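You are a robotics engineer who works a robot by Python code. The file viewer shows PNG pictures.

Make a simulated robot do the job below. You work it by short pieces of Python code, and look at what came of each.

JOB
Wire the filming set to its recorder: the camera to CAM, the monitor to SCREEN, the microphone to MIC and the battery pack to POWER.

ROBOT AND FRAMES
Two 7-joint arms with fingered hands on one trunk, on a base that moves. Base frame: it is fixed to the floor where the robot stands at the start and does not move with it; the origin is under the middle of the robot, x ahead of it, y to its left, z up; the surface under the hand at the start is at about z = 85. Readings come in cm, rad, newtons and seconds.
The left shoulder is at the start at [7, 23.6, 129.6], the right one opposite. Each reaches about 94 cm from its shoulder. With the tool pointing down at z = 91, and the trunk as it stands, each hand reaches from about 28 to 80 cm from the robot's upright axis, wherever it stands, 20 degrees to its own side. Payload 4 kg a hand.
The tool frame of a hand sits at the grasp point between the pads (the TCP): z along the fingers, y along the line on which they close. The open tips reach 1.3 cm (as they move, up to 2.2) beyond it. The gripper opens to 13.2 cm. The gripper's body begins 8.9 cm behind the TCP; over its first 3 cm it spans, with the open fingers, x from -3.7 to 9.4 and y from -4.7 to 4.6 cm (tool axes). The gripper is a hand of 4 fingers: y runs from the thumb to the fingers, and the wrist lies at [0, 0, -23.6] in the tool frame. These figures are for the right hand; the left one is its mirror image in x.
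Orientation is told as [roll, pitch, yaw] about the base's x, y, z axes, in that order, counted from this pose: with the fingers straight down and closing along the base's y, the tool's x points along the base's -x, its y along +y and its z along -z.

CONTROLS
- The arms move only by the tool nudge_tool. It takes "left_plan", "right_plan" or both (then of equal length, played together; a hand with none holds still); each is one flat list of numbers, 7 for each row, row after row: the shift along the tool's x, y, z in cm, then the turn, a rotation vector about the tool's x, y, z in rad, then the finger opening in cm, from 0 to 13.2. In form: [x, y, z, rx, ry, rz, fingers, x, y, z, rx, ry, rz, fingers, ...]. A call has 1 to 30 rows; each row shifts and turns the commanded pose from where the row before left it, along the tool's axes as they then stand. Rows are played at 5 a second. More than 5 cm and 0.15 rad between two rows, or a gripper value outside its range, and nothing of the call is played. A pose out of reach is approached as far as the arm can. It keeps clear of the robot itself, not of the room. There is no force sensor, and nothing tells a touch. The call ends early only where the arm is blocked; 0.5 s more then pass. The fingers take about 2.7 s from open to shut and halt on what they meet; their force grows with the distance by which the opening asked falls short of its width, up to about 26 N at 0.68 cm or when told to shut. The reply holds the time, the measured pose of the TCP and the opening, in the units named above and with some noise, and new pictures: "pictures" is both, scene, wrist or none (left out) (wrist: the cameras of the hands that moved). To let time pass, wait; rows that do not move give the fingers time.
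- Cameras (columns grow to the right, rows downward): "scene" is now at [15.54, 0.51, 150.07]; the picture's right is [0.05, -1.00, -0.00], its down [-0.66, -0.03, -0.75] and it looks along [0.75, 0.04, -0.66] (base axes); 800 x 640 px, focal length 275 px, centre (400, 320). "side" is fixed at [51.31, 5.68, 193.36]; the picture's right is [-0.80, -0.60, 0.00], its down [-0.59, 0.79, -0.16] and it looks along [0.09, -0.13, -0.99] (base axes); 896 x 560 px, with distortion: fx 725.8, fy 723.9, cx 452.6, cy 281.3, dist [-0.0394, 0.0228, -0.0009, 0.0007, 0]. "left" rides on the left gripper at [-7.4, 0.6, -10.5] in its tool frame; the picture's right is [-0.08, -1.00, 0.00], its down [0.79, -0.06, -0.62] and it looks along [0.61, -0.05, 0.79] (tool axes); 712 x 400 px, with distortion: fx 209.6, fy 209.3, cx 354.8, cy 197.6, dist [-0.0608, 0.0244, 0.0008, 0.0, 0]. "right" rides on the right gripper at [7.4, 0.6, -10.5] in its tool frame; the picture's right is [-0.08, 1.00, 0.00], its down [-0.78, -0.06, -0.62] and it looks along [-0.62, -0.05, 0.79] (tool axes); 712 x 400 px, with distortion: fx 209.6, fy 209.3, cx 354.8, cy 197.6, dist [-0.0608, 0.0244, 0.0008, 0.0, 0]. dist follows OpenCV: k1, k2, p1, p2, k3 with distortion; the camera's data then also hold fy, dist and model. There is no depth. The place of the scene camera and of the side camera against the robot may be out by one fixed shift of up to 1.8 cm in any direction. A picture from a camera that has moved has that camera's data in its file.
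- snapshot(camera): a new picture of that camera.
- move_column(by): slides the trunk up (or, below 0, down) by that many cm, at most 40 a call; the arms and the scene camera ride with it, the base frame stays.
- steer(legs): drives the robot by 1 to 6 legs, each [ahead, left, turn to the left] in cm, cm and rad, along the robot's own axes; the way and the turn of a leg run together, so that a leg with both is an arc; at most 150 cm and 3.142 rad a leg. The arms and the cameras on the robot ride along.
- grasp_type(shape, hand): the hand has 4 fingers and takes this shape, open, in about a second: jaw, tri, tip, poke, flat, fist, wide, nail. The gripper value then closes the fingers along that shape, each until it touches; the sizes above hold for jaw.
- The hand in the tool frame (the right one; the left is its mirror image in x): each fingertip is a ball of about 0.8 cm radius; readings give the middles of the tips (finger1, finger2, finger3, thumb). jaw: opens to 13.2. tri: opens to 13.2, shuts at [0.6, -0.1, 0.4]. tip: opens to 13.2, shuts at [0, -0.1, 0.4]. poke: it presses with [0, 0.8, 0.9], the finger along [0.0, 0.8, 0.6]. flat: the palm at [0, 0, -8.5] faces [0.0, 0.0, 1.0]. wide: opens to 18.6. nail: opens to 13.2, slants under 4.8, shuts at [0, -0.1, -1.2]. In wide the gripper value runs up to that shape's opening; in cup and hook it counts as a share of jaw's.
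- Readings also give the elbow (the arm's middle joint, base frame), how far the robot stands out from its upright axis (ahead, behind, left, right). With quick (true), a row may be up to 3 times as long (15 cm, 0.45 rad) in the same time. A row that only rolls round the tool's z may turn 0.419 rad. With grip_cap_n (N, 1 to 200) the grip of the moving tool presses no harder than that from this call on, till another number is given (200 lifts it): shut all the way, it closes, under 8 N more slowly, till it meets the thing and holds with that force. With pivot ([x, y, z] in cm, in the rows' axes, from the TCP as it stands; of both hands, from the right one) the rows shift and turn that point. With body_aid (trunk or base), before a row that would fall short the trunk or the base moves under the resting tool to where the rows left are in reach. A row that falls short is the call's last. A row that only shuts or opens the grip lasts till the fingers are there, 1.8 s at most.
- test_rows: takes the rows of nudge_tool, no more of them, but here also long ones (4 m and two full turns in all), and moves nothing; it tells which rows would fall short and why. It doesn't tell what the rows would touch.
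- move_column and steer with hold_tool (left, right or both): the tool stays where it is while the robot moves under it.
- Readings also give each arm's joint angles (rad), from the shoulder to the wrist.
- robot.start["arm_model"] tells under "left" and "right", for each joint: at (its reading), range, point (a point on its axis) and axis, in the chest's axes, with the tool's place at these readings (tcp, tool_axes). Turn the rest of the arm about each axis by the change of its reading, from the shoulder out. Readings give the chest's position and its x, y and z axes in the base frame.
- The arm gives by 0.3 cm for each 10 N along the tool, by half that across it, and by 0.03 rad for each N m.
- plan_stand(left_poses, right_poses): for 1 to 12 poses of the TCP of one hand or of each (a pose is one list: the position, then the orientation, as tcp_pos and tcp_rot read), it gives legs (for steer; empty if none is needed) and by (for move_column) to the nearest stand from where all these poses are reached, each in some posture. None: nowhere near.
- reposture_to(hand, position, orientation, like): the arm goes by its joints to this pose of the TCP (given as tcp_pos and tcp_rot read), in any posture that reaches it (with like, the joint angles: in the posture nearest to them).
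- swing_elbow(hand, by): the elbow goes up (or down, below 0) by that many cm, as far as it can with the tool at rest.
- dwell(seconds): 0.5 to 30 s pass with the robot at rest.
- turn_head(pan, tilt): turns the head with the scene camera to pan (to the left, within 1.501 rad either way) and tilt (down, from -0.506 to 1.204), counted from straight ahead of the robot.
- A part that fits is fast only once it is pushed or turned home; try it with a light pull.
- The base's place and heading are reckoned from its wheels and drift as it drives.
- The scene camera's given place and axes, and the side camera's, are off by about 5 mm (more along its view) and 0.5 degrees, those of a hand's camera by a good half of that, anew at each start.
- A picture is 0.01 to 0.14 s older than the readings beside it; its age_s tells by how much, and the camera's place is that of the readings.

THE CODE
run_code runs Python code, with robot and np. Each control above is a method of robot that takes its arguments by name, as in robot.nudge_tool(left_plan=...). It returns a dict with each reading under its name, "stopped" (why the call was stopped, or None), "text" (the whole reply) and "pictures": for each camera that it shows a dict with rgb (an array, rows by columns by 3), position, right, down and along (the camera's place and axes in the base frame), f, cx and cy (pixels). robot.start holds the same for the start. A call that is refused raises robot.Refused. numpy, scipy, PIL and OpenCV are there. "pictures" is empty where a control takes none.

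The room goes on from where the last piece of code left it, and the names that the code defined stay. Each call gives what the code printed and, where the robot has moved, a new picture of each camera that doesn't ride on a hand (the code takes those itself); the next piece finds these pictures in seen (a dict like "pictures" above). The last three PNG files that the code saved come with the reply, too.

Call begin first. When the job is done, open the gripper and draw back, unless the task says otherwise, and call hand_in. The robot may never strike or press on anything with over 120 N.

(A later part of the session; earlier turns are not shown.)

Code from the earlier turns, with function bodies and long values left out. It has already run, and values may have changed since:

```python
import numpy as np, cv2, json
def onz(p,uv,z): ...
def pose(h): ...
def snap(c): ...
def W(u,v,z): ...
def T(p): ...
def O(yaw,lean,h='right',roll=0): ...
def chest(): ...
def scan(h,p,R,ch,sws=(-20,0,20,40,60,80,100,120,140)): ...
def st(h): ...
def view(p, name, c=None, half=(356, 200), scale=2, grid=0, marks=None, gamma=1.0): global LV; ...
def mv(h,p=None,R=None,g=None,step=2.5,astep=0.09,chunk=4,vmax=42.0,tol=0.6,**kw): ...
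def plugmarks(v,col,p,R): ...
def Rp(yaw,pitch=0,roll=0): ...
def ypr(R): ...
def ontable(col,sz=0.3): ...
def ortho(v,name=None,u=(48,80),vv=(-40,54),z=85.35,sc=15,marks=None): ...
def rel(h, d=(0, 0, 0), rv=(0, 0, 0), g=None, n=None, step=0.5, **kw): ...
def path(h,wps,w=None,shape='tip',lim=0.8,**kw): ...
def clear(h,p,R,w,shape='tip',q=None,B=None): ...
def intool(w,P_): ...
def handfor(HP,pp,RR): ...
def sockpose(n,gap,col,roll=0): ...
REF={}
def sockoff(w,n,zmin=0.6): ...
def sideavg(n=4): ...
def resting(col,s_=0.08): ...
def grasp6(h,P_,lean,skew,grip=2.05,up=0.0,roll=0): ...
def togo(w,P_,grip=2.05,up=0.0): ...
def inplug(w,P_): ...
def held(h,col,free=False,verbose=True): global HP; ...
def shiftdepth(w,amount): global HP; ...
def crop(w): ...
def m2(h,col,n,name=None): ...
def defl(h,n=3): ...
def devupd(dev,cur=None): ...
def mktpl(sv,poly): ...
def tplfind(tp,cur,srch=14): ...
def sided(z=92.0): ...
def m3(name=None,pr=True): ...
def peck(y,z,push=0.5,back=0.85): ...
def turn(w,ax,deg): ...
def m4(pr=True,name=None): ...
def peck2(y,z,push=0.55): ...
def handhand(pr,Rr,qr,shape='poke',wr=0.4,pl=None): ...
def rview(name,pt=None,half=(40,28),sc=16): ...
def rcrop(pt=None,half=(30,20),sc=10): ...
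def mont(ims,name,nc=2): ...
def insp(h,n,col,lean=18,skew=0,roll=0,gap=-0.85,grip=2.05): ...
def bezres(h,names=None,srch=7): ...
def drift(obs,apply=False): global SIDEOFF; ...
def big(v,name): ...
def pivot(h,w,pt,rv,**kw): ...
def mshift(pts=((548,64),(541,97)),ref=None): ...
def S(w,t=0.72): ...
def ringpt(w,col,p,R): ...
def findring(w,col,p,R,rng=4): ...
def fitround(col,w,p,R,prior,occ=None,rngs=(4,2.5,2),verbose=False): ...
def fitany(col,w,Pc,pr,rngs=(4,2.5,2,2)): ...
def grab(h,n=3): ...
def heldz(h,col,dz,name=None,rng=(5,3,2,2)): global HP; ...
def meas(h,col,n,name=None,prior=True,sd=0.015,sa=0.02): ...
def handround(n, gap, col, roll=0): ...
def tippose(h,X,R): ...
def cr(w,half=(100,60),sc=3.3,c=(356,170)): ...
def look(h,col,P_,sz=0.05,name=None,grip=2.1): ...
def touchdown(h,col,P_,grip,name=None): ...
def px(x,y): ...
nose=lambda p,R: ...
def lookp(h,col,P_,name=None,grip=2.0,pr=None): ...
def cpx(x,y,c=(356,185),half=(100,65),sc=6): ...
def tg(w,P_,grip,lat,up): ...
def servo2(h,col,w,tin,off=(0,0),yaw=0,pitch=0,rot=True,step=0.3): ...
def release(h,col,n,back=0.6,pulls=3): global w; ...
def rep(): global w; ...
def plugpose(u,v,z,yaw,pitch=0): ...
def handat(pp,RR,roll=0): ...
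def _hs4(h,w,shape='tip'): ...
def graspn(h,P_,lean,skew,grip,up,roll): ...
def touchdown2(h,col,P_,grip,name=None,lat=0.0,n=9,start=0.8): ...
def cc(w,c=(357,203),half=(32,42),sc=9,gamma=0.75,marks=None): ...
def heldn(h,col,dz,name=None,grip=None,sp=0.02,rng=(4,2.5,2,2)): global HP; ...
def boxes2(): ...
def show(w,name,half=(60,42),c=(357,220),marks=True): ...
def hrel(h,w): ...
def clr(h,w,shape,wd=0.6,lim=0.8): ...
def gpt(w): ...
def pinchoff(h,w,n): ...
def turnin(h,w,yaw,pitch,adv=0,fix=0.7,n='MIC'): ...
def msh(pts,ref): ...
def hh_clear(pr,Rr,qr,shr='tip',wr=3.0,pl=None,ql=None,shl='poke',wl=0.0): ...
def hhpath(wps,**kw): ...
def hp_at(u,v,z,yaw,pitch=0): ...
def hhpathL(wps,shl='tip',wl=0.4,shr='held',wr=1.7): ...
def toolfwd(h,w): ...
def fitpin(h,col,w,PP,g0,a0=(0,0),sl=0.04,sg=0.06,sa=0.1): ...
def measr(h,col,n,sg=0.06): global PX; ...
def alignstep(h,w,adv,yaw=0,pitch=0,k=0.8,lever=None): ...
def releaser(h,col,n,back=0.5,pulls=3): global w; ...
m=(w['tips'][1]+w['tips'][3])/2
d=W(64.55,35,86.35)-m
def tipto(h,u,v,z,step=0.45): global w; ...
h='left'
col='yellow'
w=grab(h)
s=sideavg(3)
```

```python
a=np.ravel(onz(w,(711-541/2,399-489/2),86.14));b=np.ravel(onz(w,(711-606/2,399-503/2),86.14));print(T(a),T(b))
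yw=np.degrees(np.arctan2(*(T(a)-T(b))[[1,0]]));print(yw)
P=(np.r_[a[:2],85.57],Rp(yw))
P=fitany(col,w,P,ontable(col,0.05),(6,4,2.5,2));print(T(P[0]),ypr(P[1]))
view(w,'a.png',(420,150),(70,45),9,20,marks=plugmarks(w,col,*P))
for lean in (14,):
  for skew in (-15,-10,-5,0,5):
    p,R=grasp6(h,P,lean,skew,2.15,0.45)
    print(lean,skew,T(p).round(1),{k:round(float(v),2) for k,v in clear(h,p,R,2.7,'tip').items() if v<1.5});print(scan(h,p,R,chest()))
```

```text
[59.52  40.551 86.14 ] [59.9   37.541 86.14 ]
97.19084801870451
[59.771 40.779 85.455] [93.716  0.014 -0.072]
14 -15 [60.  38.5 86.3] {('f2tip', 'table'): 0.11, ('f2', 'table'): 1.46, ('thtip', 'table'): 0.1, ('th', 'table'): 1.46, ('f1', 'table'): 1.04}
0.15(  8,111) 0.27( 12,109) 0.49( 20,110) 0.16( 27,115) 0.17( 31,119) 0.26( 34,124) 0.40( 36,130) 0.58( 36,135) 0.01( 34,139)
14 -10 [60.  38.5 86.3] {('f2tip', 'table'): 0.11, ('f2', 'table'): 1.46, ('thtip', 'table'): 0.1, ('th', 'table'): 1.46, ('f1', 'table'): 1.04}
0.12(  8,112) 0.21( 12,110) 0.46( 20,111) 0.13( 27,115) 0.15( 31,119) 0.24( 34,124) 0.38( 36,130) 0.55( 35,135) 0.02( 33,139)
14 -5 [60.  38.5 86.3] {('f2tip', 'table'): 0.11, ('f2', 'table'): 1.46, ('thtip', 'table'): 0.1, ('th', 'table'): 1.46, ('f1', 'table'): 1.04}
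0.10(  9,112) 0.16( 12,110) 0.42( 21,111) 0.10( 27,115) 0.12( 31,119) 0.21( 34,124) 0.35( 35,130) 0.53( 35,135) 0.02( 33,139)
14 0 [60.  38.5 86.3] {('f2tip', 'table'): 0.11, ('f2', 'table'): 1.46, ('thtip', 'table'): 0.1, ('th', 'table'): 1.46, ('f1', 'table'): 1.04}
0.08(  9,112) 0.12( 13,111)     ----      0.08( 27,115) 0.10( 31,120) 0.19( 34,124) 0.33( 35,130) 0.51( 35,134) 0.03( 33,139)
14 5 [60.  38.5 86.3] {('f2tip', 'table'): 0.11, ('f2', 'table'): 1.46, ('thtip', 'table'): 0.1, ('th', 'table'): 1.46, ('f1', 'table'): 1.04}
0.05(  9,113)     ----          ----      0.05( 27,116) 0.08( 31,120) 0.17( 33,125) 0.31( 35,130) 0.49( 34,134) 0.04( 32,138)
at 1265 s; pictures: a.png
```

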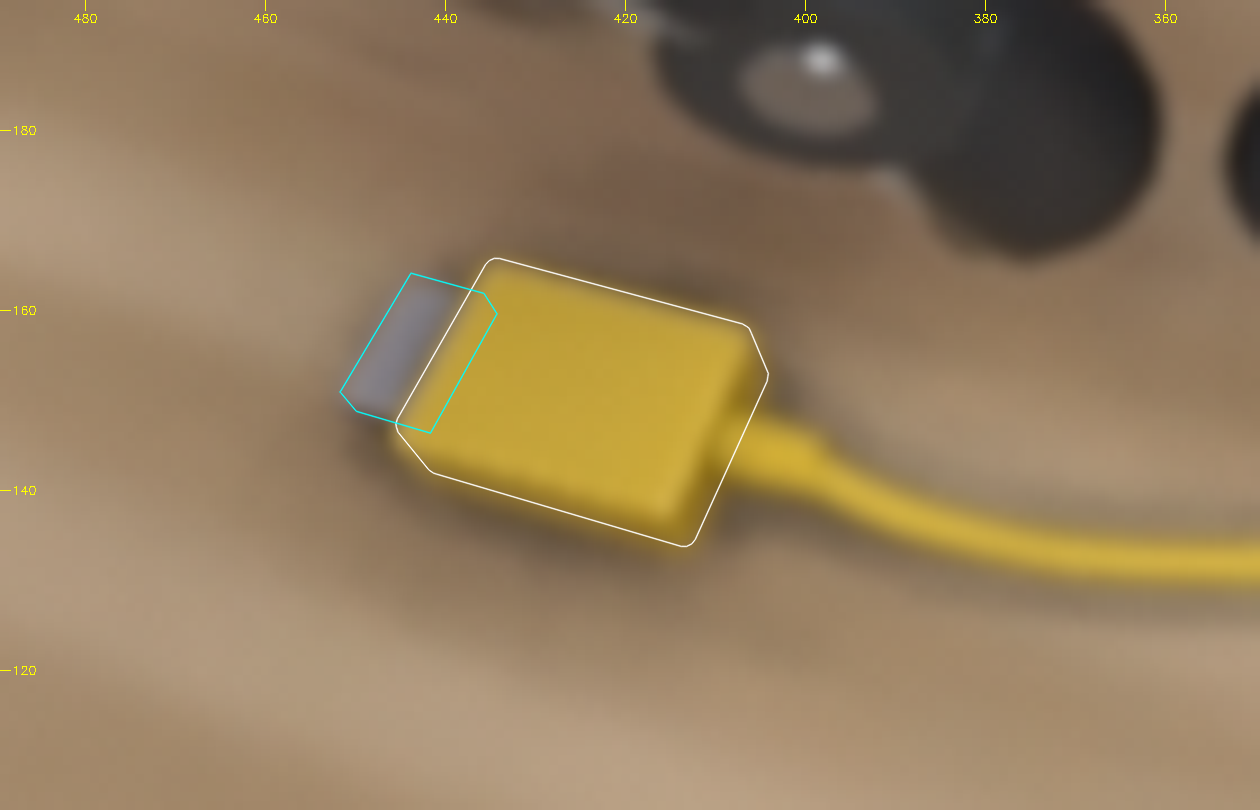

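```python
for lean,skew in ((14,-5),(17,-5),(14,0),(14,-10)):
    p,R=grasp6(h,P,lean,skew,2.15,0.55)
    HP=(R.T@(P[0]-p),R.T@P[1])
    for gap in (-0.85,):
        pp,RR=handfor(HP,*sockpose('CAMERA',gap,col))
        print(lean,skew,T(pp).round(1),{k:round(float(v),2) for k,v in clear(h,pp,RR,1.7,'held').items() if v<1.5},{k:round(float(v),2) for k,v in clear(h,pp,RR,2.7,'tip').items() if v<1.5});print(scan(h,pp,RR,chest()))
p,R=grasp6(h,P,14,-5,2.15,0.45)
wps=[(p+[0,0,7],R),(p+[0,0,3],R)]
path(h,wps,2.7,lim=1.5);hhpathL(wps)
```

```text
14 -5 [73.3 35.3 90. ] {('thtip', 'camera'): 1.2, ('th', 'camera'): 1.3, ('f3', 'camera'): 0.64} {('f3', 'bat'): 0.35, ('thtip', 'camera'): 1.16, ('th', 'camera'): 1.29}
    ----      0.53( 19,114) 0.28( 24,117) 0.25( 28,120) 0.29( 30,123) 0.39( 32,127) 0.55( 33,131) 0.54( 33,136) 0.05( 31,139)
17 -5 [73.3 35.3 90. ] {('thtip', 'camera'): 1.2, ('th', 'camera'): 1.37, ('f3', 'camera'): 0.9} {('f3', 'bat'): 0.39, ('thtip', 'camera'): 1.16, ('th', 'camera'): 1.37}
0.01( 11,114) 0.51( 19,113) 0.30( 24,116) 0.28( 28,119) 0.33( 31,123) 0.44( 33,127) 0.61( 34,131) 0.54( 34,136) 0.03( 32,139)
14 0 [73.4 35.3 90. ] {('f2tip', 'camera'): 1.35, ('thtip', 'camera'): 1.35, ('f3', 'camera'): 0.17} {('f1', 'bat'): 1.48, ('f3', 'bat'): 0.22, ('f2tip', 'camera'): 1.35, ('thtip', 'camera'): 1.35, ('f3', 'camera'): 1.17}
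    ----      0.59( 19,114) 0.30( 24,117) 0.26( 28,120) 0.30( 30,123) 0.40( 32,127) 0.55( 33,131) 0.53( 33,136) 0.04( 31,139)
14 -10 [73.3 35.3 90. ] {('thtip', 'camera'): 1.02, ('th', 'camera'): 1.02, ('f3', 'camera'): 1.11} {('f3', 'bat'): 0.57, ('thtip', 'camera'): 0.96, ('th', 'camera'): 0.98}
    ----      0.48( 20,115) 0.27( 25,117) 0.24( 28,120) 0.28( 30,124) 0.38( 32,127) 0.54( 33,131) 0.54( 33,135) 0.05( 32,139)
clear left [] jmargin 0.30
every row is in reach
hand-hand, elbow v [(33.1, 'upper', 'upper', 37), (33.1, 'upper', 'upper', 37)]
at 1265 s; pictures: scene, side
```

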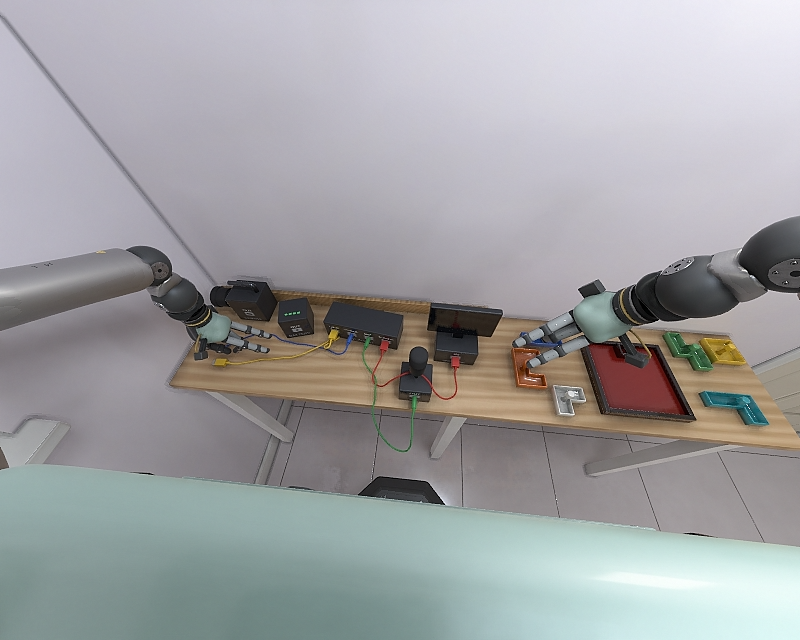

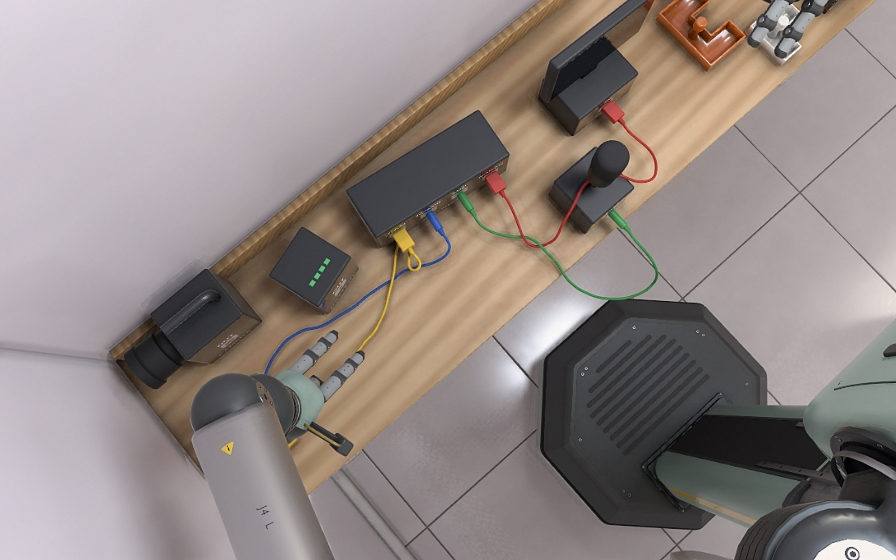

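```python
p,R=grasp6(h,P,16,-7,2.15,0.45)
p0,R0_=pose(h)
wps=[(p0+[0,0,2],R0_),(p+[0,0,8],R),(p+[0,0,3.5],R)]
print(path(h,wps,2.7,lim=1.5))
mv(h,*wps[0],g=2.7)
mv(h,*wps[1]);st(h)
mv(h,*wps[2],step=1.2);st(h)
w,P=look(h,col,P,name='b.png',grip=2.15);big(w,'a.png')
```

```text
clear left [] jmargin 0.28
every row is in reach
True
left uvz [59.82 38.39 94.28] yaw 86.4 lean 16.4 roll 0.2 w 2.65 elbow [ 35.  38. 137.] q [1.311, 1.234, -1.772, 1.552, -1.194, -0.353, 1.826] chest [ 15.2 -17.9 141.5]
left uvz [60.14 38.58 89.76] yaw 86.8 lean 15.8 roll -0.2 w 2.65 elbow [ 36.  37. 136.] q [1.218, 1.178, -1.785, 1.452, -1.072, -0.344, 1.789] chest [ 15.2 -17.9 141.5]
plug [59.7  40.37 85.58] [94.2 -0.2 -0. ] tips z [90.11 89.32 91.62 89.36] w 2.65 to go [-0.43 -0.54 -3.75]
thumb, finger in plug frame [-1.42  1.75  3.77] [-1.89 -2.68  3.73]
at 1272 s; pictures: scene, side, b.png, a.png
```

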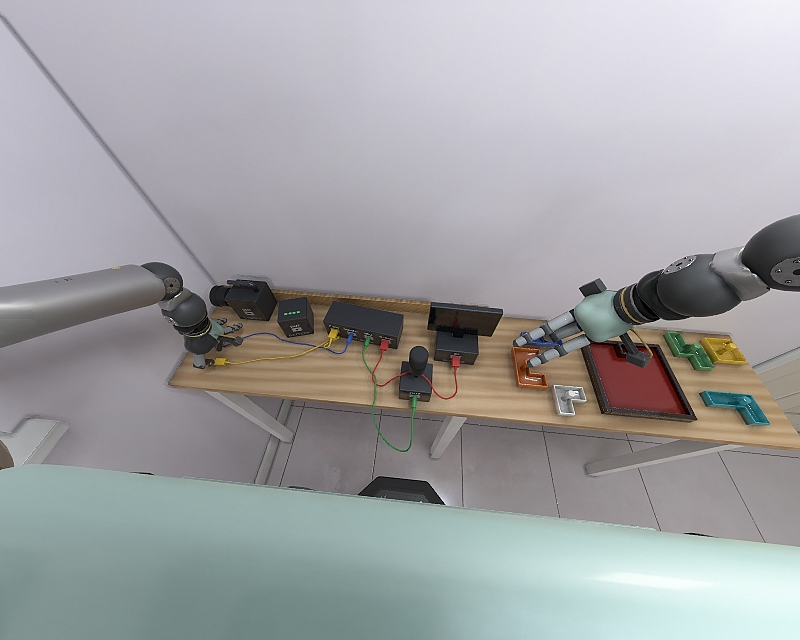

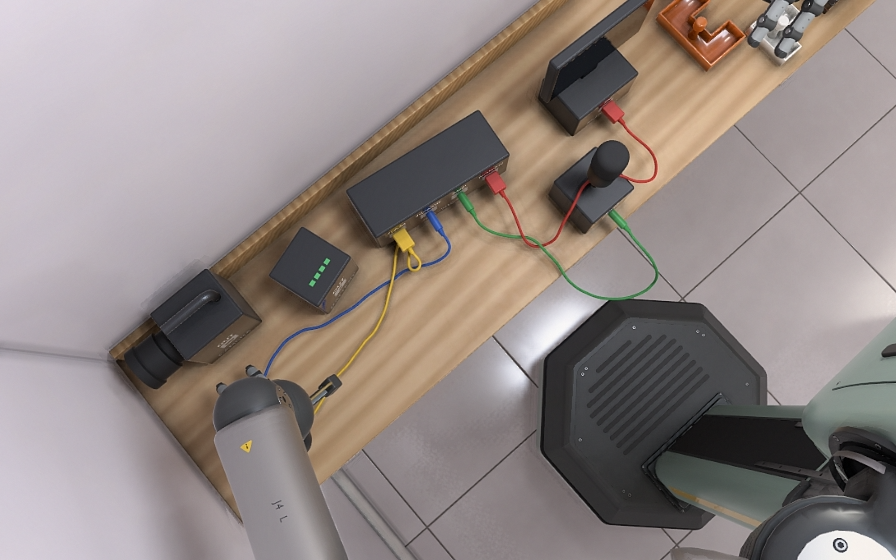

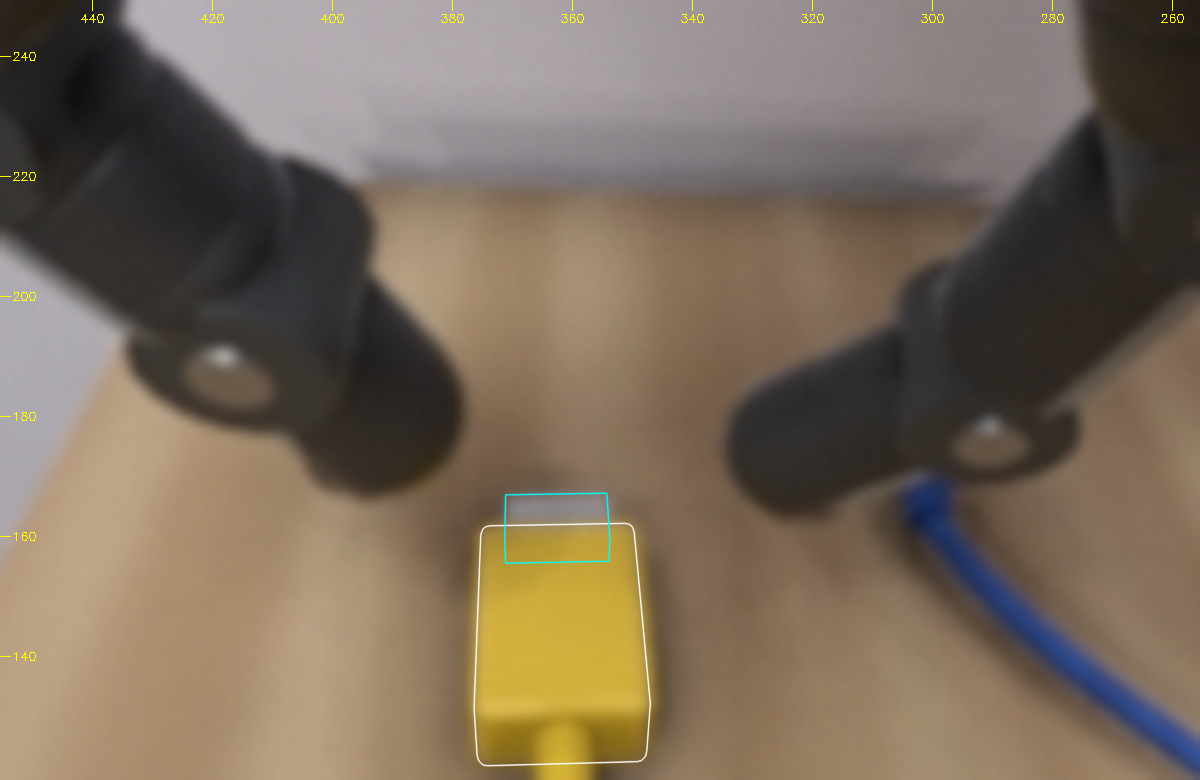

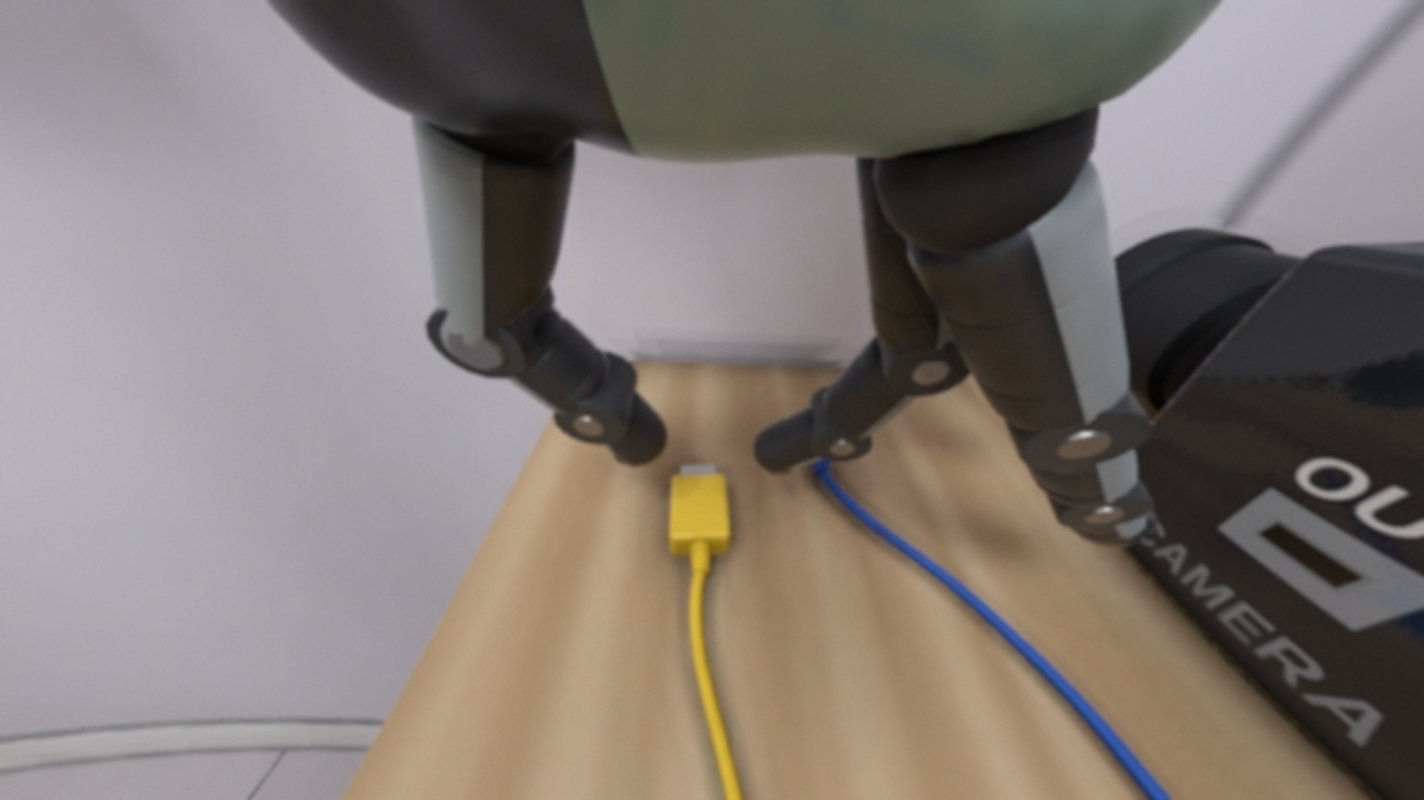

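```python
w,P=touchdown(h,col,P,2.1,name='b.png');st(h)
```

```text
plug [59.7  40.37 85.58] [94.1 -0.2 -0. ] tips z [90.11 89.32 91.62 89.36] w 2.65 to go [-0.43 -0.48 -3.75]
thumb, finger in plug frame [-1.42  1.75  3.77] [-1.89 -2.67  3.73]
to go [-0.43 -0.48 -3.75]
plug [59.52 40.34 85.6 ] [93.4 -0.3 -0. ] tips z [87.35 86.55 88.86 86.58] w 2.65 to go [ 0.04 -0.06 -0.95]
thumb, finger in plug frame [-1.83  2.25  0.97] [-2.26 -2.18  0.93]
to go [ 0.04 -0.06 -0.95]
86.77(0.00) 86.77(0.14) 86.55(0.06) 86.53(0.18) 86.54(0.33) 
plug [59.6  40.28 85.62] [93.2 -0.3 -0.1] tips z [86.86 86.09 88.38 86.23] w 2.73 to go [ 0.01 -0.   -0.53]
thumb, finger in plug frame [-1.92  2.23  0.6 ] [-2.28 -2.2   0.45]
left uvz [59.78 37.96 86.49] yaw 86.7 lean 15.9 roll -0.2 w 2.73 elbow [ 37.  36. 134.] q [1.152, 1.133, -1.794, 1.4, -1.0, -0.347, 1.784] chest [ 15.2 -17.8 141.7]
at 1280 s; pictures: scene, side, b.png
```

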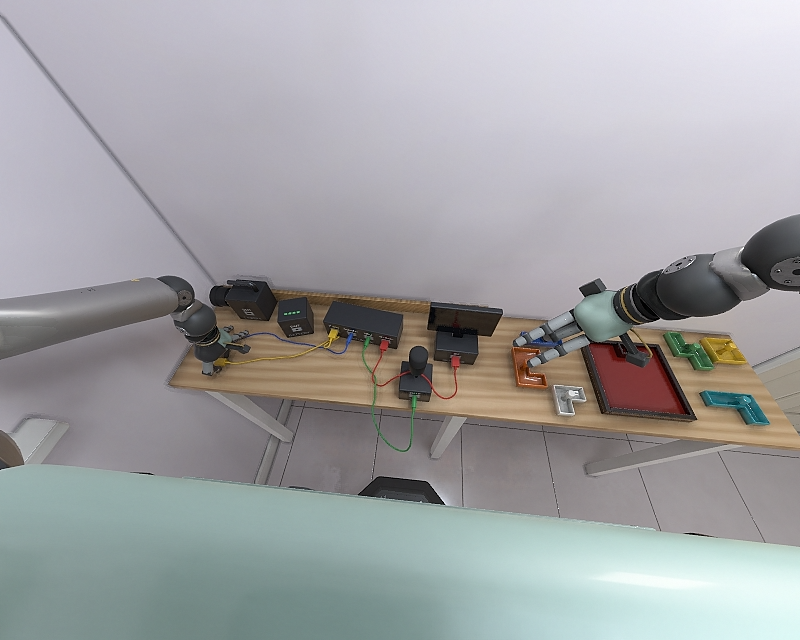

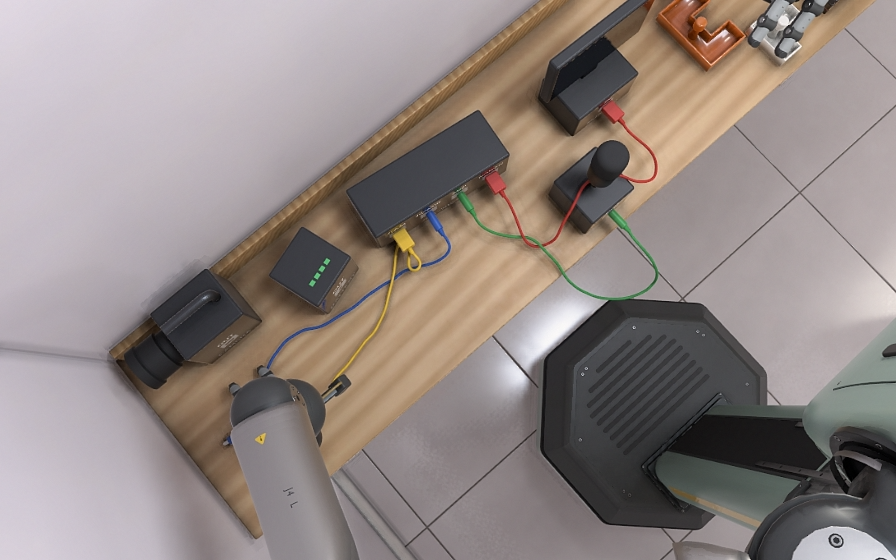

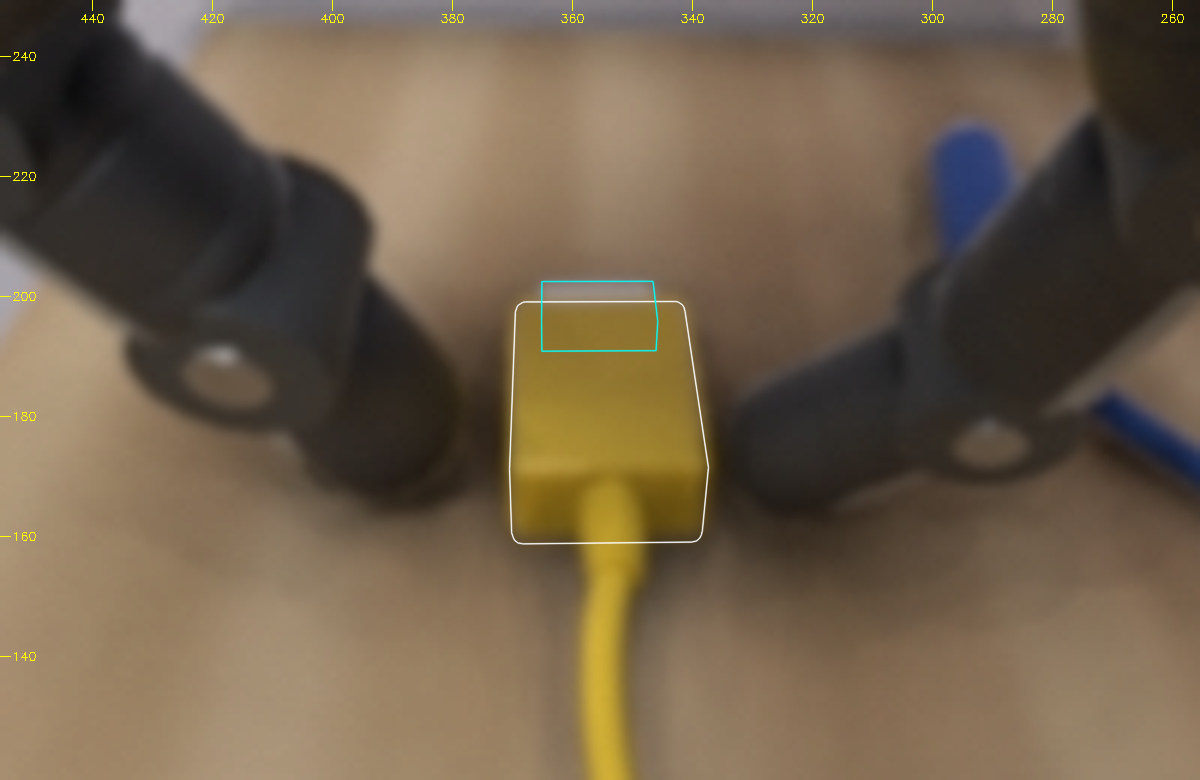

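```python
print(list(REF.keys()))
rel(h,(0,0,0.15))
rel(h,g=1.2,n=3,grip_cap_n=5)
w,P=look(h,col,P,grip=2.1);HP=intool(w,P)
rel(h,(0,0,1.0),step=0.4)
w=heldz(h,col,0.55)
rel(h,n=3,grip_cap_n=18)
w=heldz(h,col,0.55,name='b.png');big(w,'a.png');st(h)
```

```text
[('CAM', 'left'), ('POWER', 'left'), ('MIC', 'left'), ('SCREEN', 'left'), ('BAT', 'left'), ('CAMERA', 'left'), ('CAM', 'right'), ('POWER', 'right'), ('MIC', 'right'), ('SCREEN', 'right'), ('BAT', 'right'), ('CAMERA', 'right'), ('MON', 'right'), ('MICD', 'right')]
plug [59.41 40.49 85.51] [90.1 -0.2  0. ] tips z [86.22 85.99 87.05 86.2 ] w 1.75 to go [-0.1   0.25 -0.57]
thumb, finger in plug frame [-2.27  1.6   0.68] [-2.43 -1.81  0.47]
plug [59.47 40.45 86.28] [90.7 -2.9  0.2] w 1.63 thumb, finger in plug frame [-2.29  1.63  0.64] [-2.42 -1.83  0.43]
plug [59.46 40.35 86.37] [90.7 -3.6  1.1] w 1.66 thumb, finger in plug frame [-2.24  1.52  0.57] [-2.39 -1.81  0.51]
left uvz [59.74 37.84 87.46] yaw 86.9 lean 15.8 roll -0.3 w 1.66 elbow [ 36.  36. 134.] q [1.164, 1.148, -1.785, 1.426, -1.019, -0.354, 1.791] chest [ 15.3 -17.8 141.6]
at 1286 s; pictures: scene, side, b.png, a.png
```

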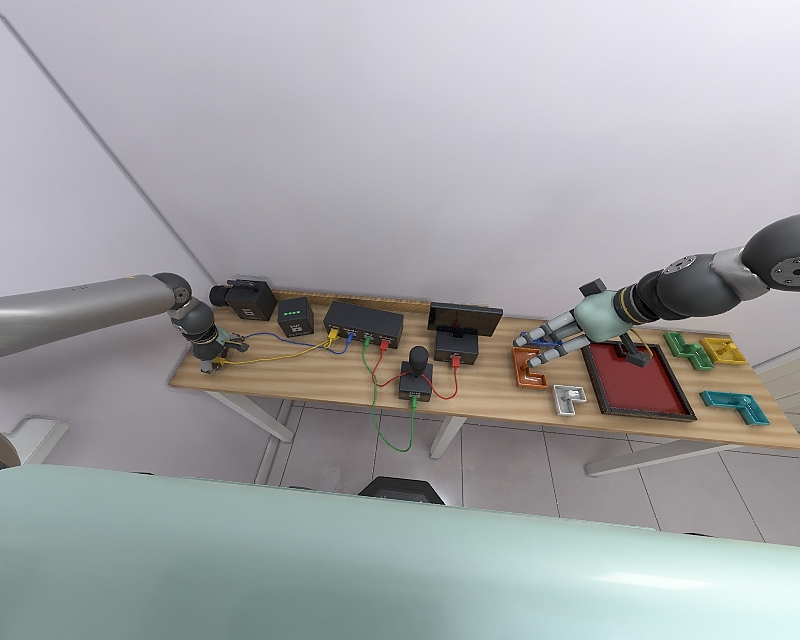

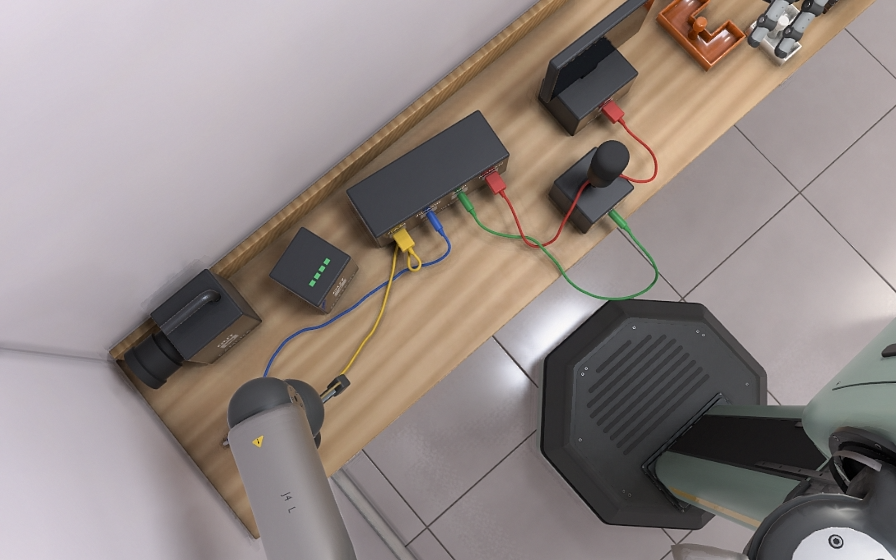

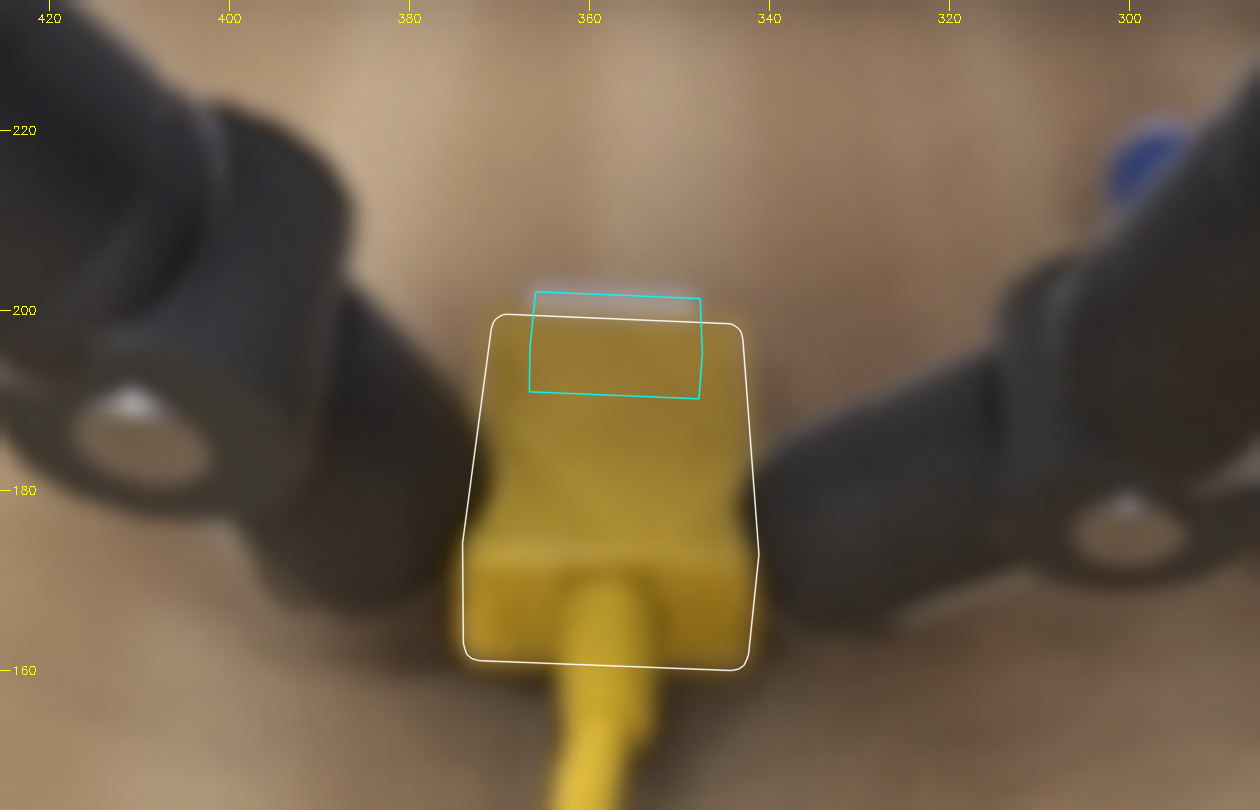

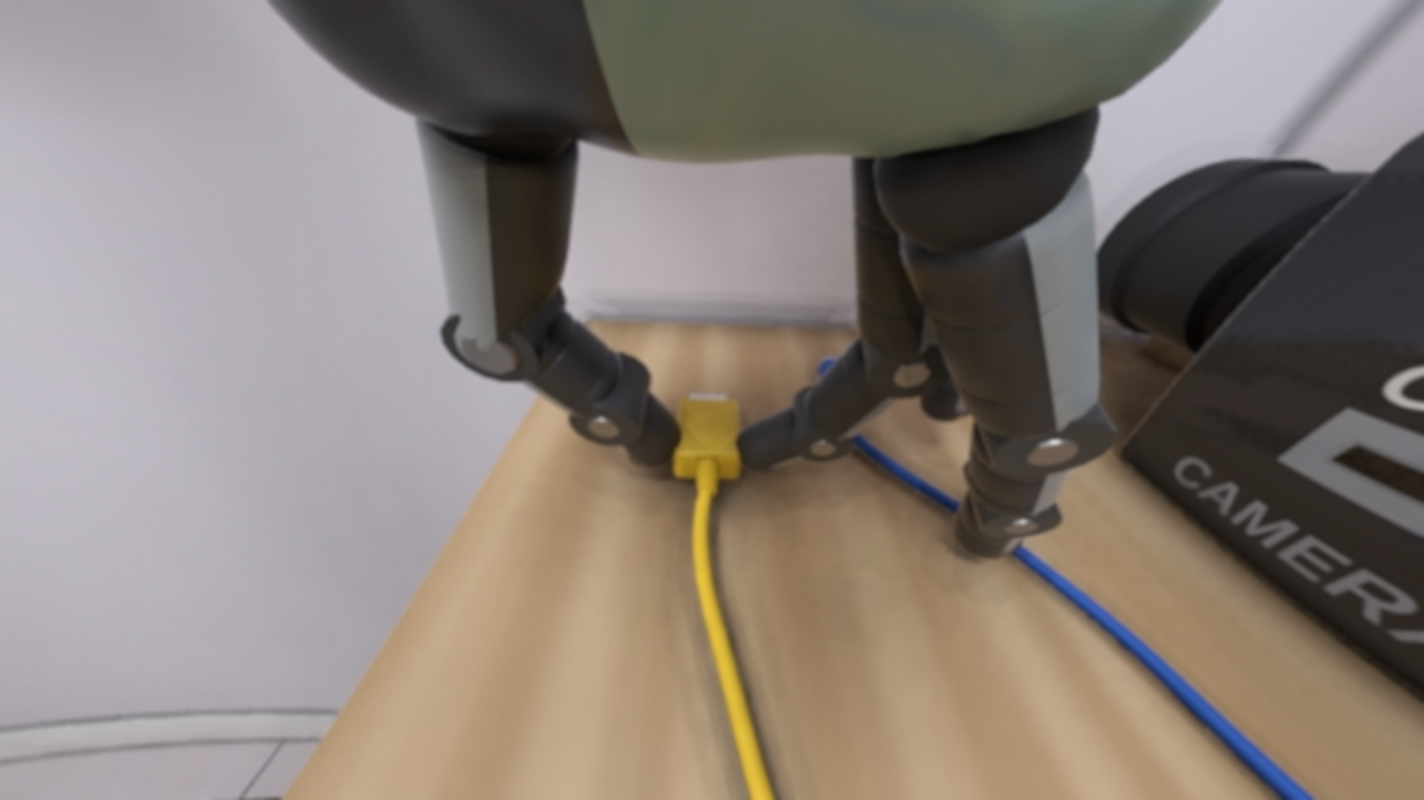

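```python
wps=[hp_at(59.8,40,89,88),hp_at(63,38.5,89.3,58),hp_at(66.5,36.5,89.3,25),hp_at(69,35.4,89.2,0),handfor(HP,*sockpose('CAMERA',2.0,col))]
print(path(h,wps,1.7,'held',lim=1.5));hhpathL(wps,'held',1.7)
pp,RR=handfor(HP,*sockpose('CAMERA',-0.85,col))
print({k:round(float(v),2) for k,v in clear(h,pp,RR,1.7,'held').items() if v<1.5},{k:round(float(v),2) for k,v in clear(h,pp,RR,2.7,'tip').items() if v<1.5})
```

```text
clear left [] jmargin 0.39
every row is in reach
True
hand-hand, elbow v [(33.1, 'upper', 'upper', 37), (33.1, 'upper', 'upper', 38), (33.1, 'upper', 'upper', 39), (33.1, 'upper', 'upper', 38), (33.1, 'upper', 'upper', 37)]
{('thtip', 'camera'): 1.37, ('f3', 'camera'): 1.14} {('f3', 'bat'): 0.3, ('thtip', 'camera'): 1.34}
at 1286 s; pictures: scene, side
```

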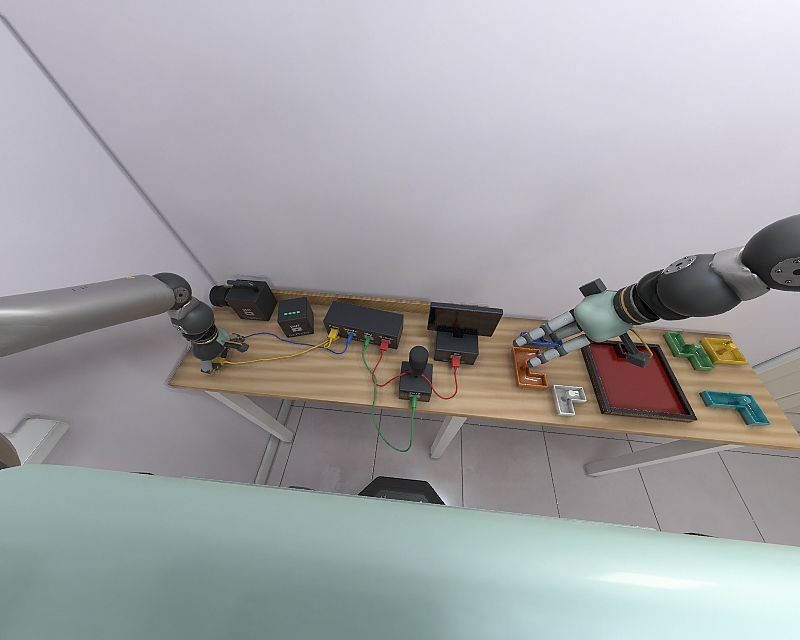

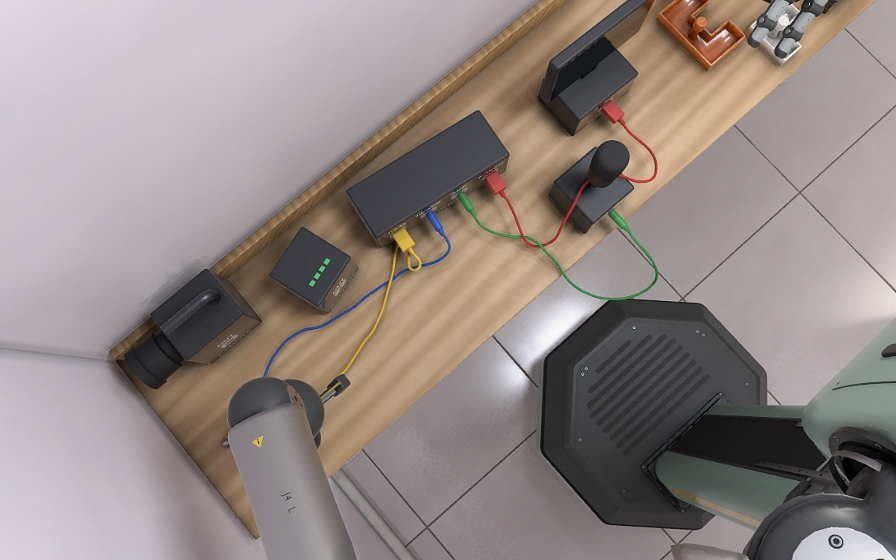

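```python
for x in wps[:4]: mv(h,*x,step=1.5,astep=0.1)
w=heldz(h,col,0.55)
mv(h,*handfor(HP,*sockpose('CAMERA',1.6,col)),step=1)
w=meas(h,col,'CAMERA',name='b.png');big(w,'a.png');print(hrel(h,w));inplug(w,w['P'])
ref=snap('side')
```

```text
plug [69.1  35.37 89.32] [ 1.3  3.  -0.9] w 1.63 thumb, finger in plug frame [-2.22  1.52  0.58] [-2.42 -1.8   0.5 ]
tip [-1.65 -0.24  0.02] s -1.61 ypr [-0.7 -0.5 -0.2] | off [0.34 0.  ] q 0.98 | in hand [-0.02 -0.03 -0.02] [-0.8 -0.4  0.1] | tcp in -4.90 w 1.63
[-4.4 16.6 -1. ]
thumb, finger in plug frame [-2.22  1.53  0.59] [-2.38 -1.8   0.51]
at 1295 s; pictures: scene, side, b.png, a.png
```

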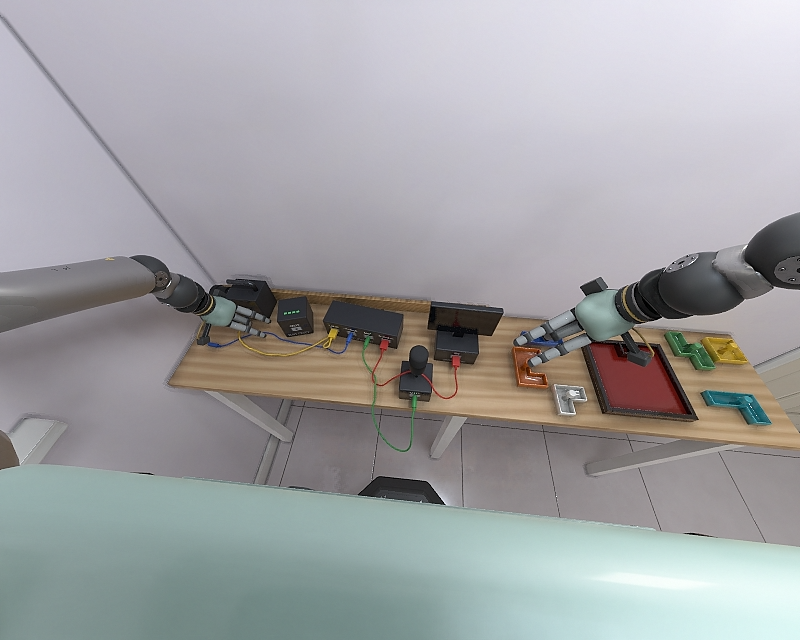

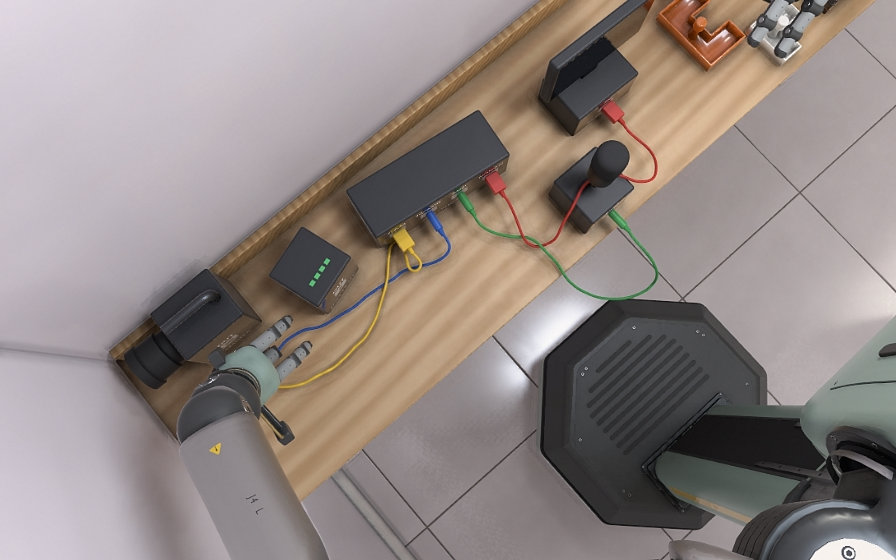

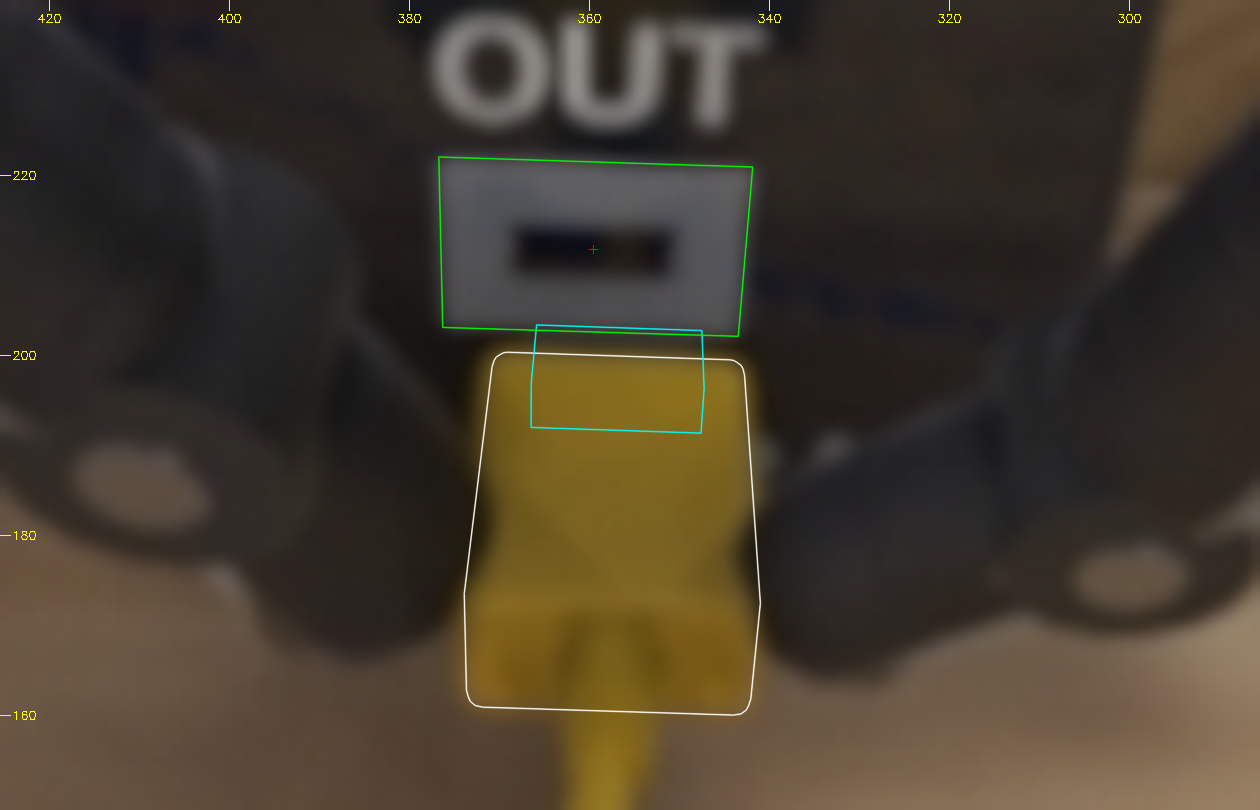

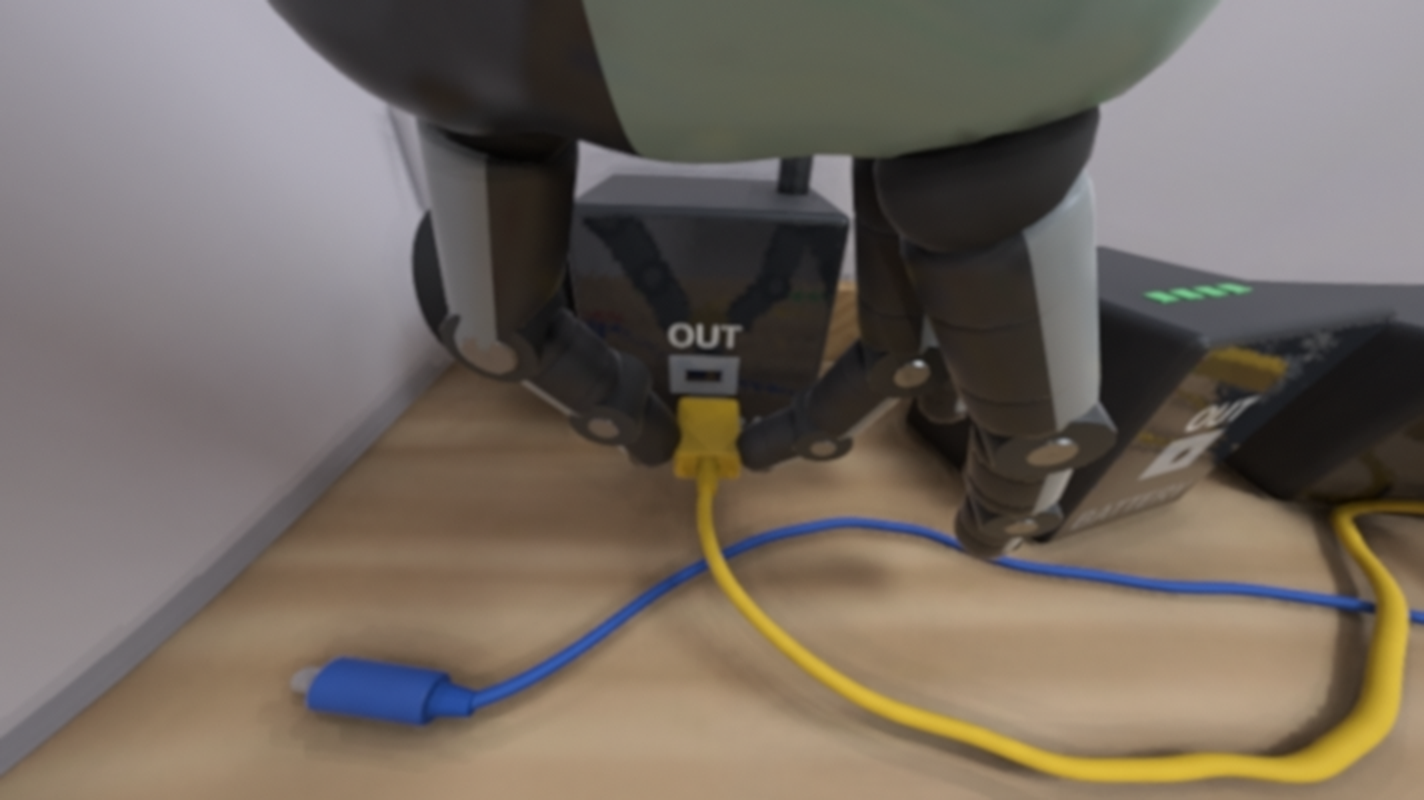

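```python
n='CAMERA'
HP=intool(w,w['P'])
servo2(h,col,w,-0.8);w=meas(h,col,n)
servo2(h,col,w,-0.3);w=meas(h,col,n,name='a.png')
servo2(h,col,w,0.05);w=meas(h,col,n,name='b.png');print(clr(h,w,'held',1.7,1.5))
```

```text
tip [-0.74 -0.04 -0.03] s -0.79 ypr [-0.2  0.9  0.4] | off [0.35 0.07] q 0.97 | in hand [ 0.   -0.01  0.02] [-0.1  0.6 -0. ] | tcp in -4.00 w 1.63
tip [-0.26 -0.09 -0.01] s -0.28 ypr [-0.2  0.3 -0.4] | off [ 0.43 -0.  ] q 0.97 | in hand [ 0.01 -0.01  0.03] [-0.1  0.9 -0.2] | tcp in -3.52 w 1.71
tip [ 0.07  0.04 -0.01] s 0.06 ypr [ 0.2 -0.5  0.1] | off [0.28 0.1 ] q 0.97 | in hand [0.01 0.02 0.02] [ 0.3  0.7 -0.1] | tcp in -3.18 w 1.71
{('f3', 'camera'): 1.49}
at 1299 s; pictures: scene, side, a.png, b.png
```

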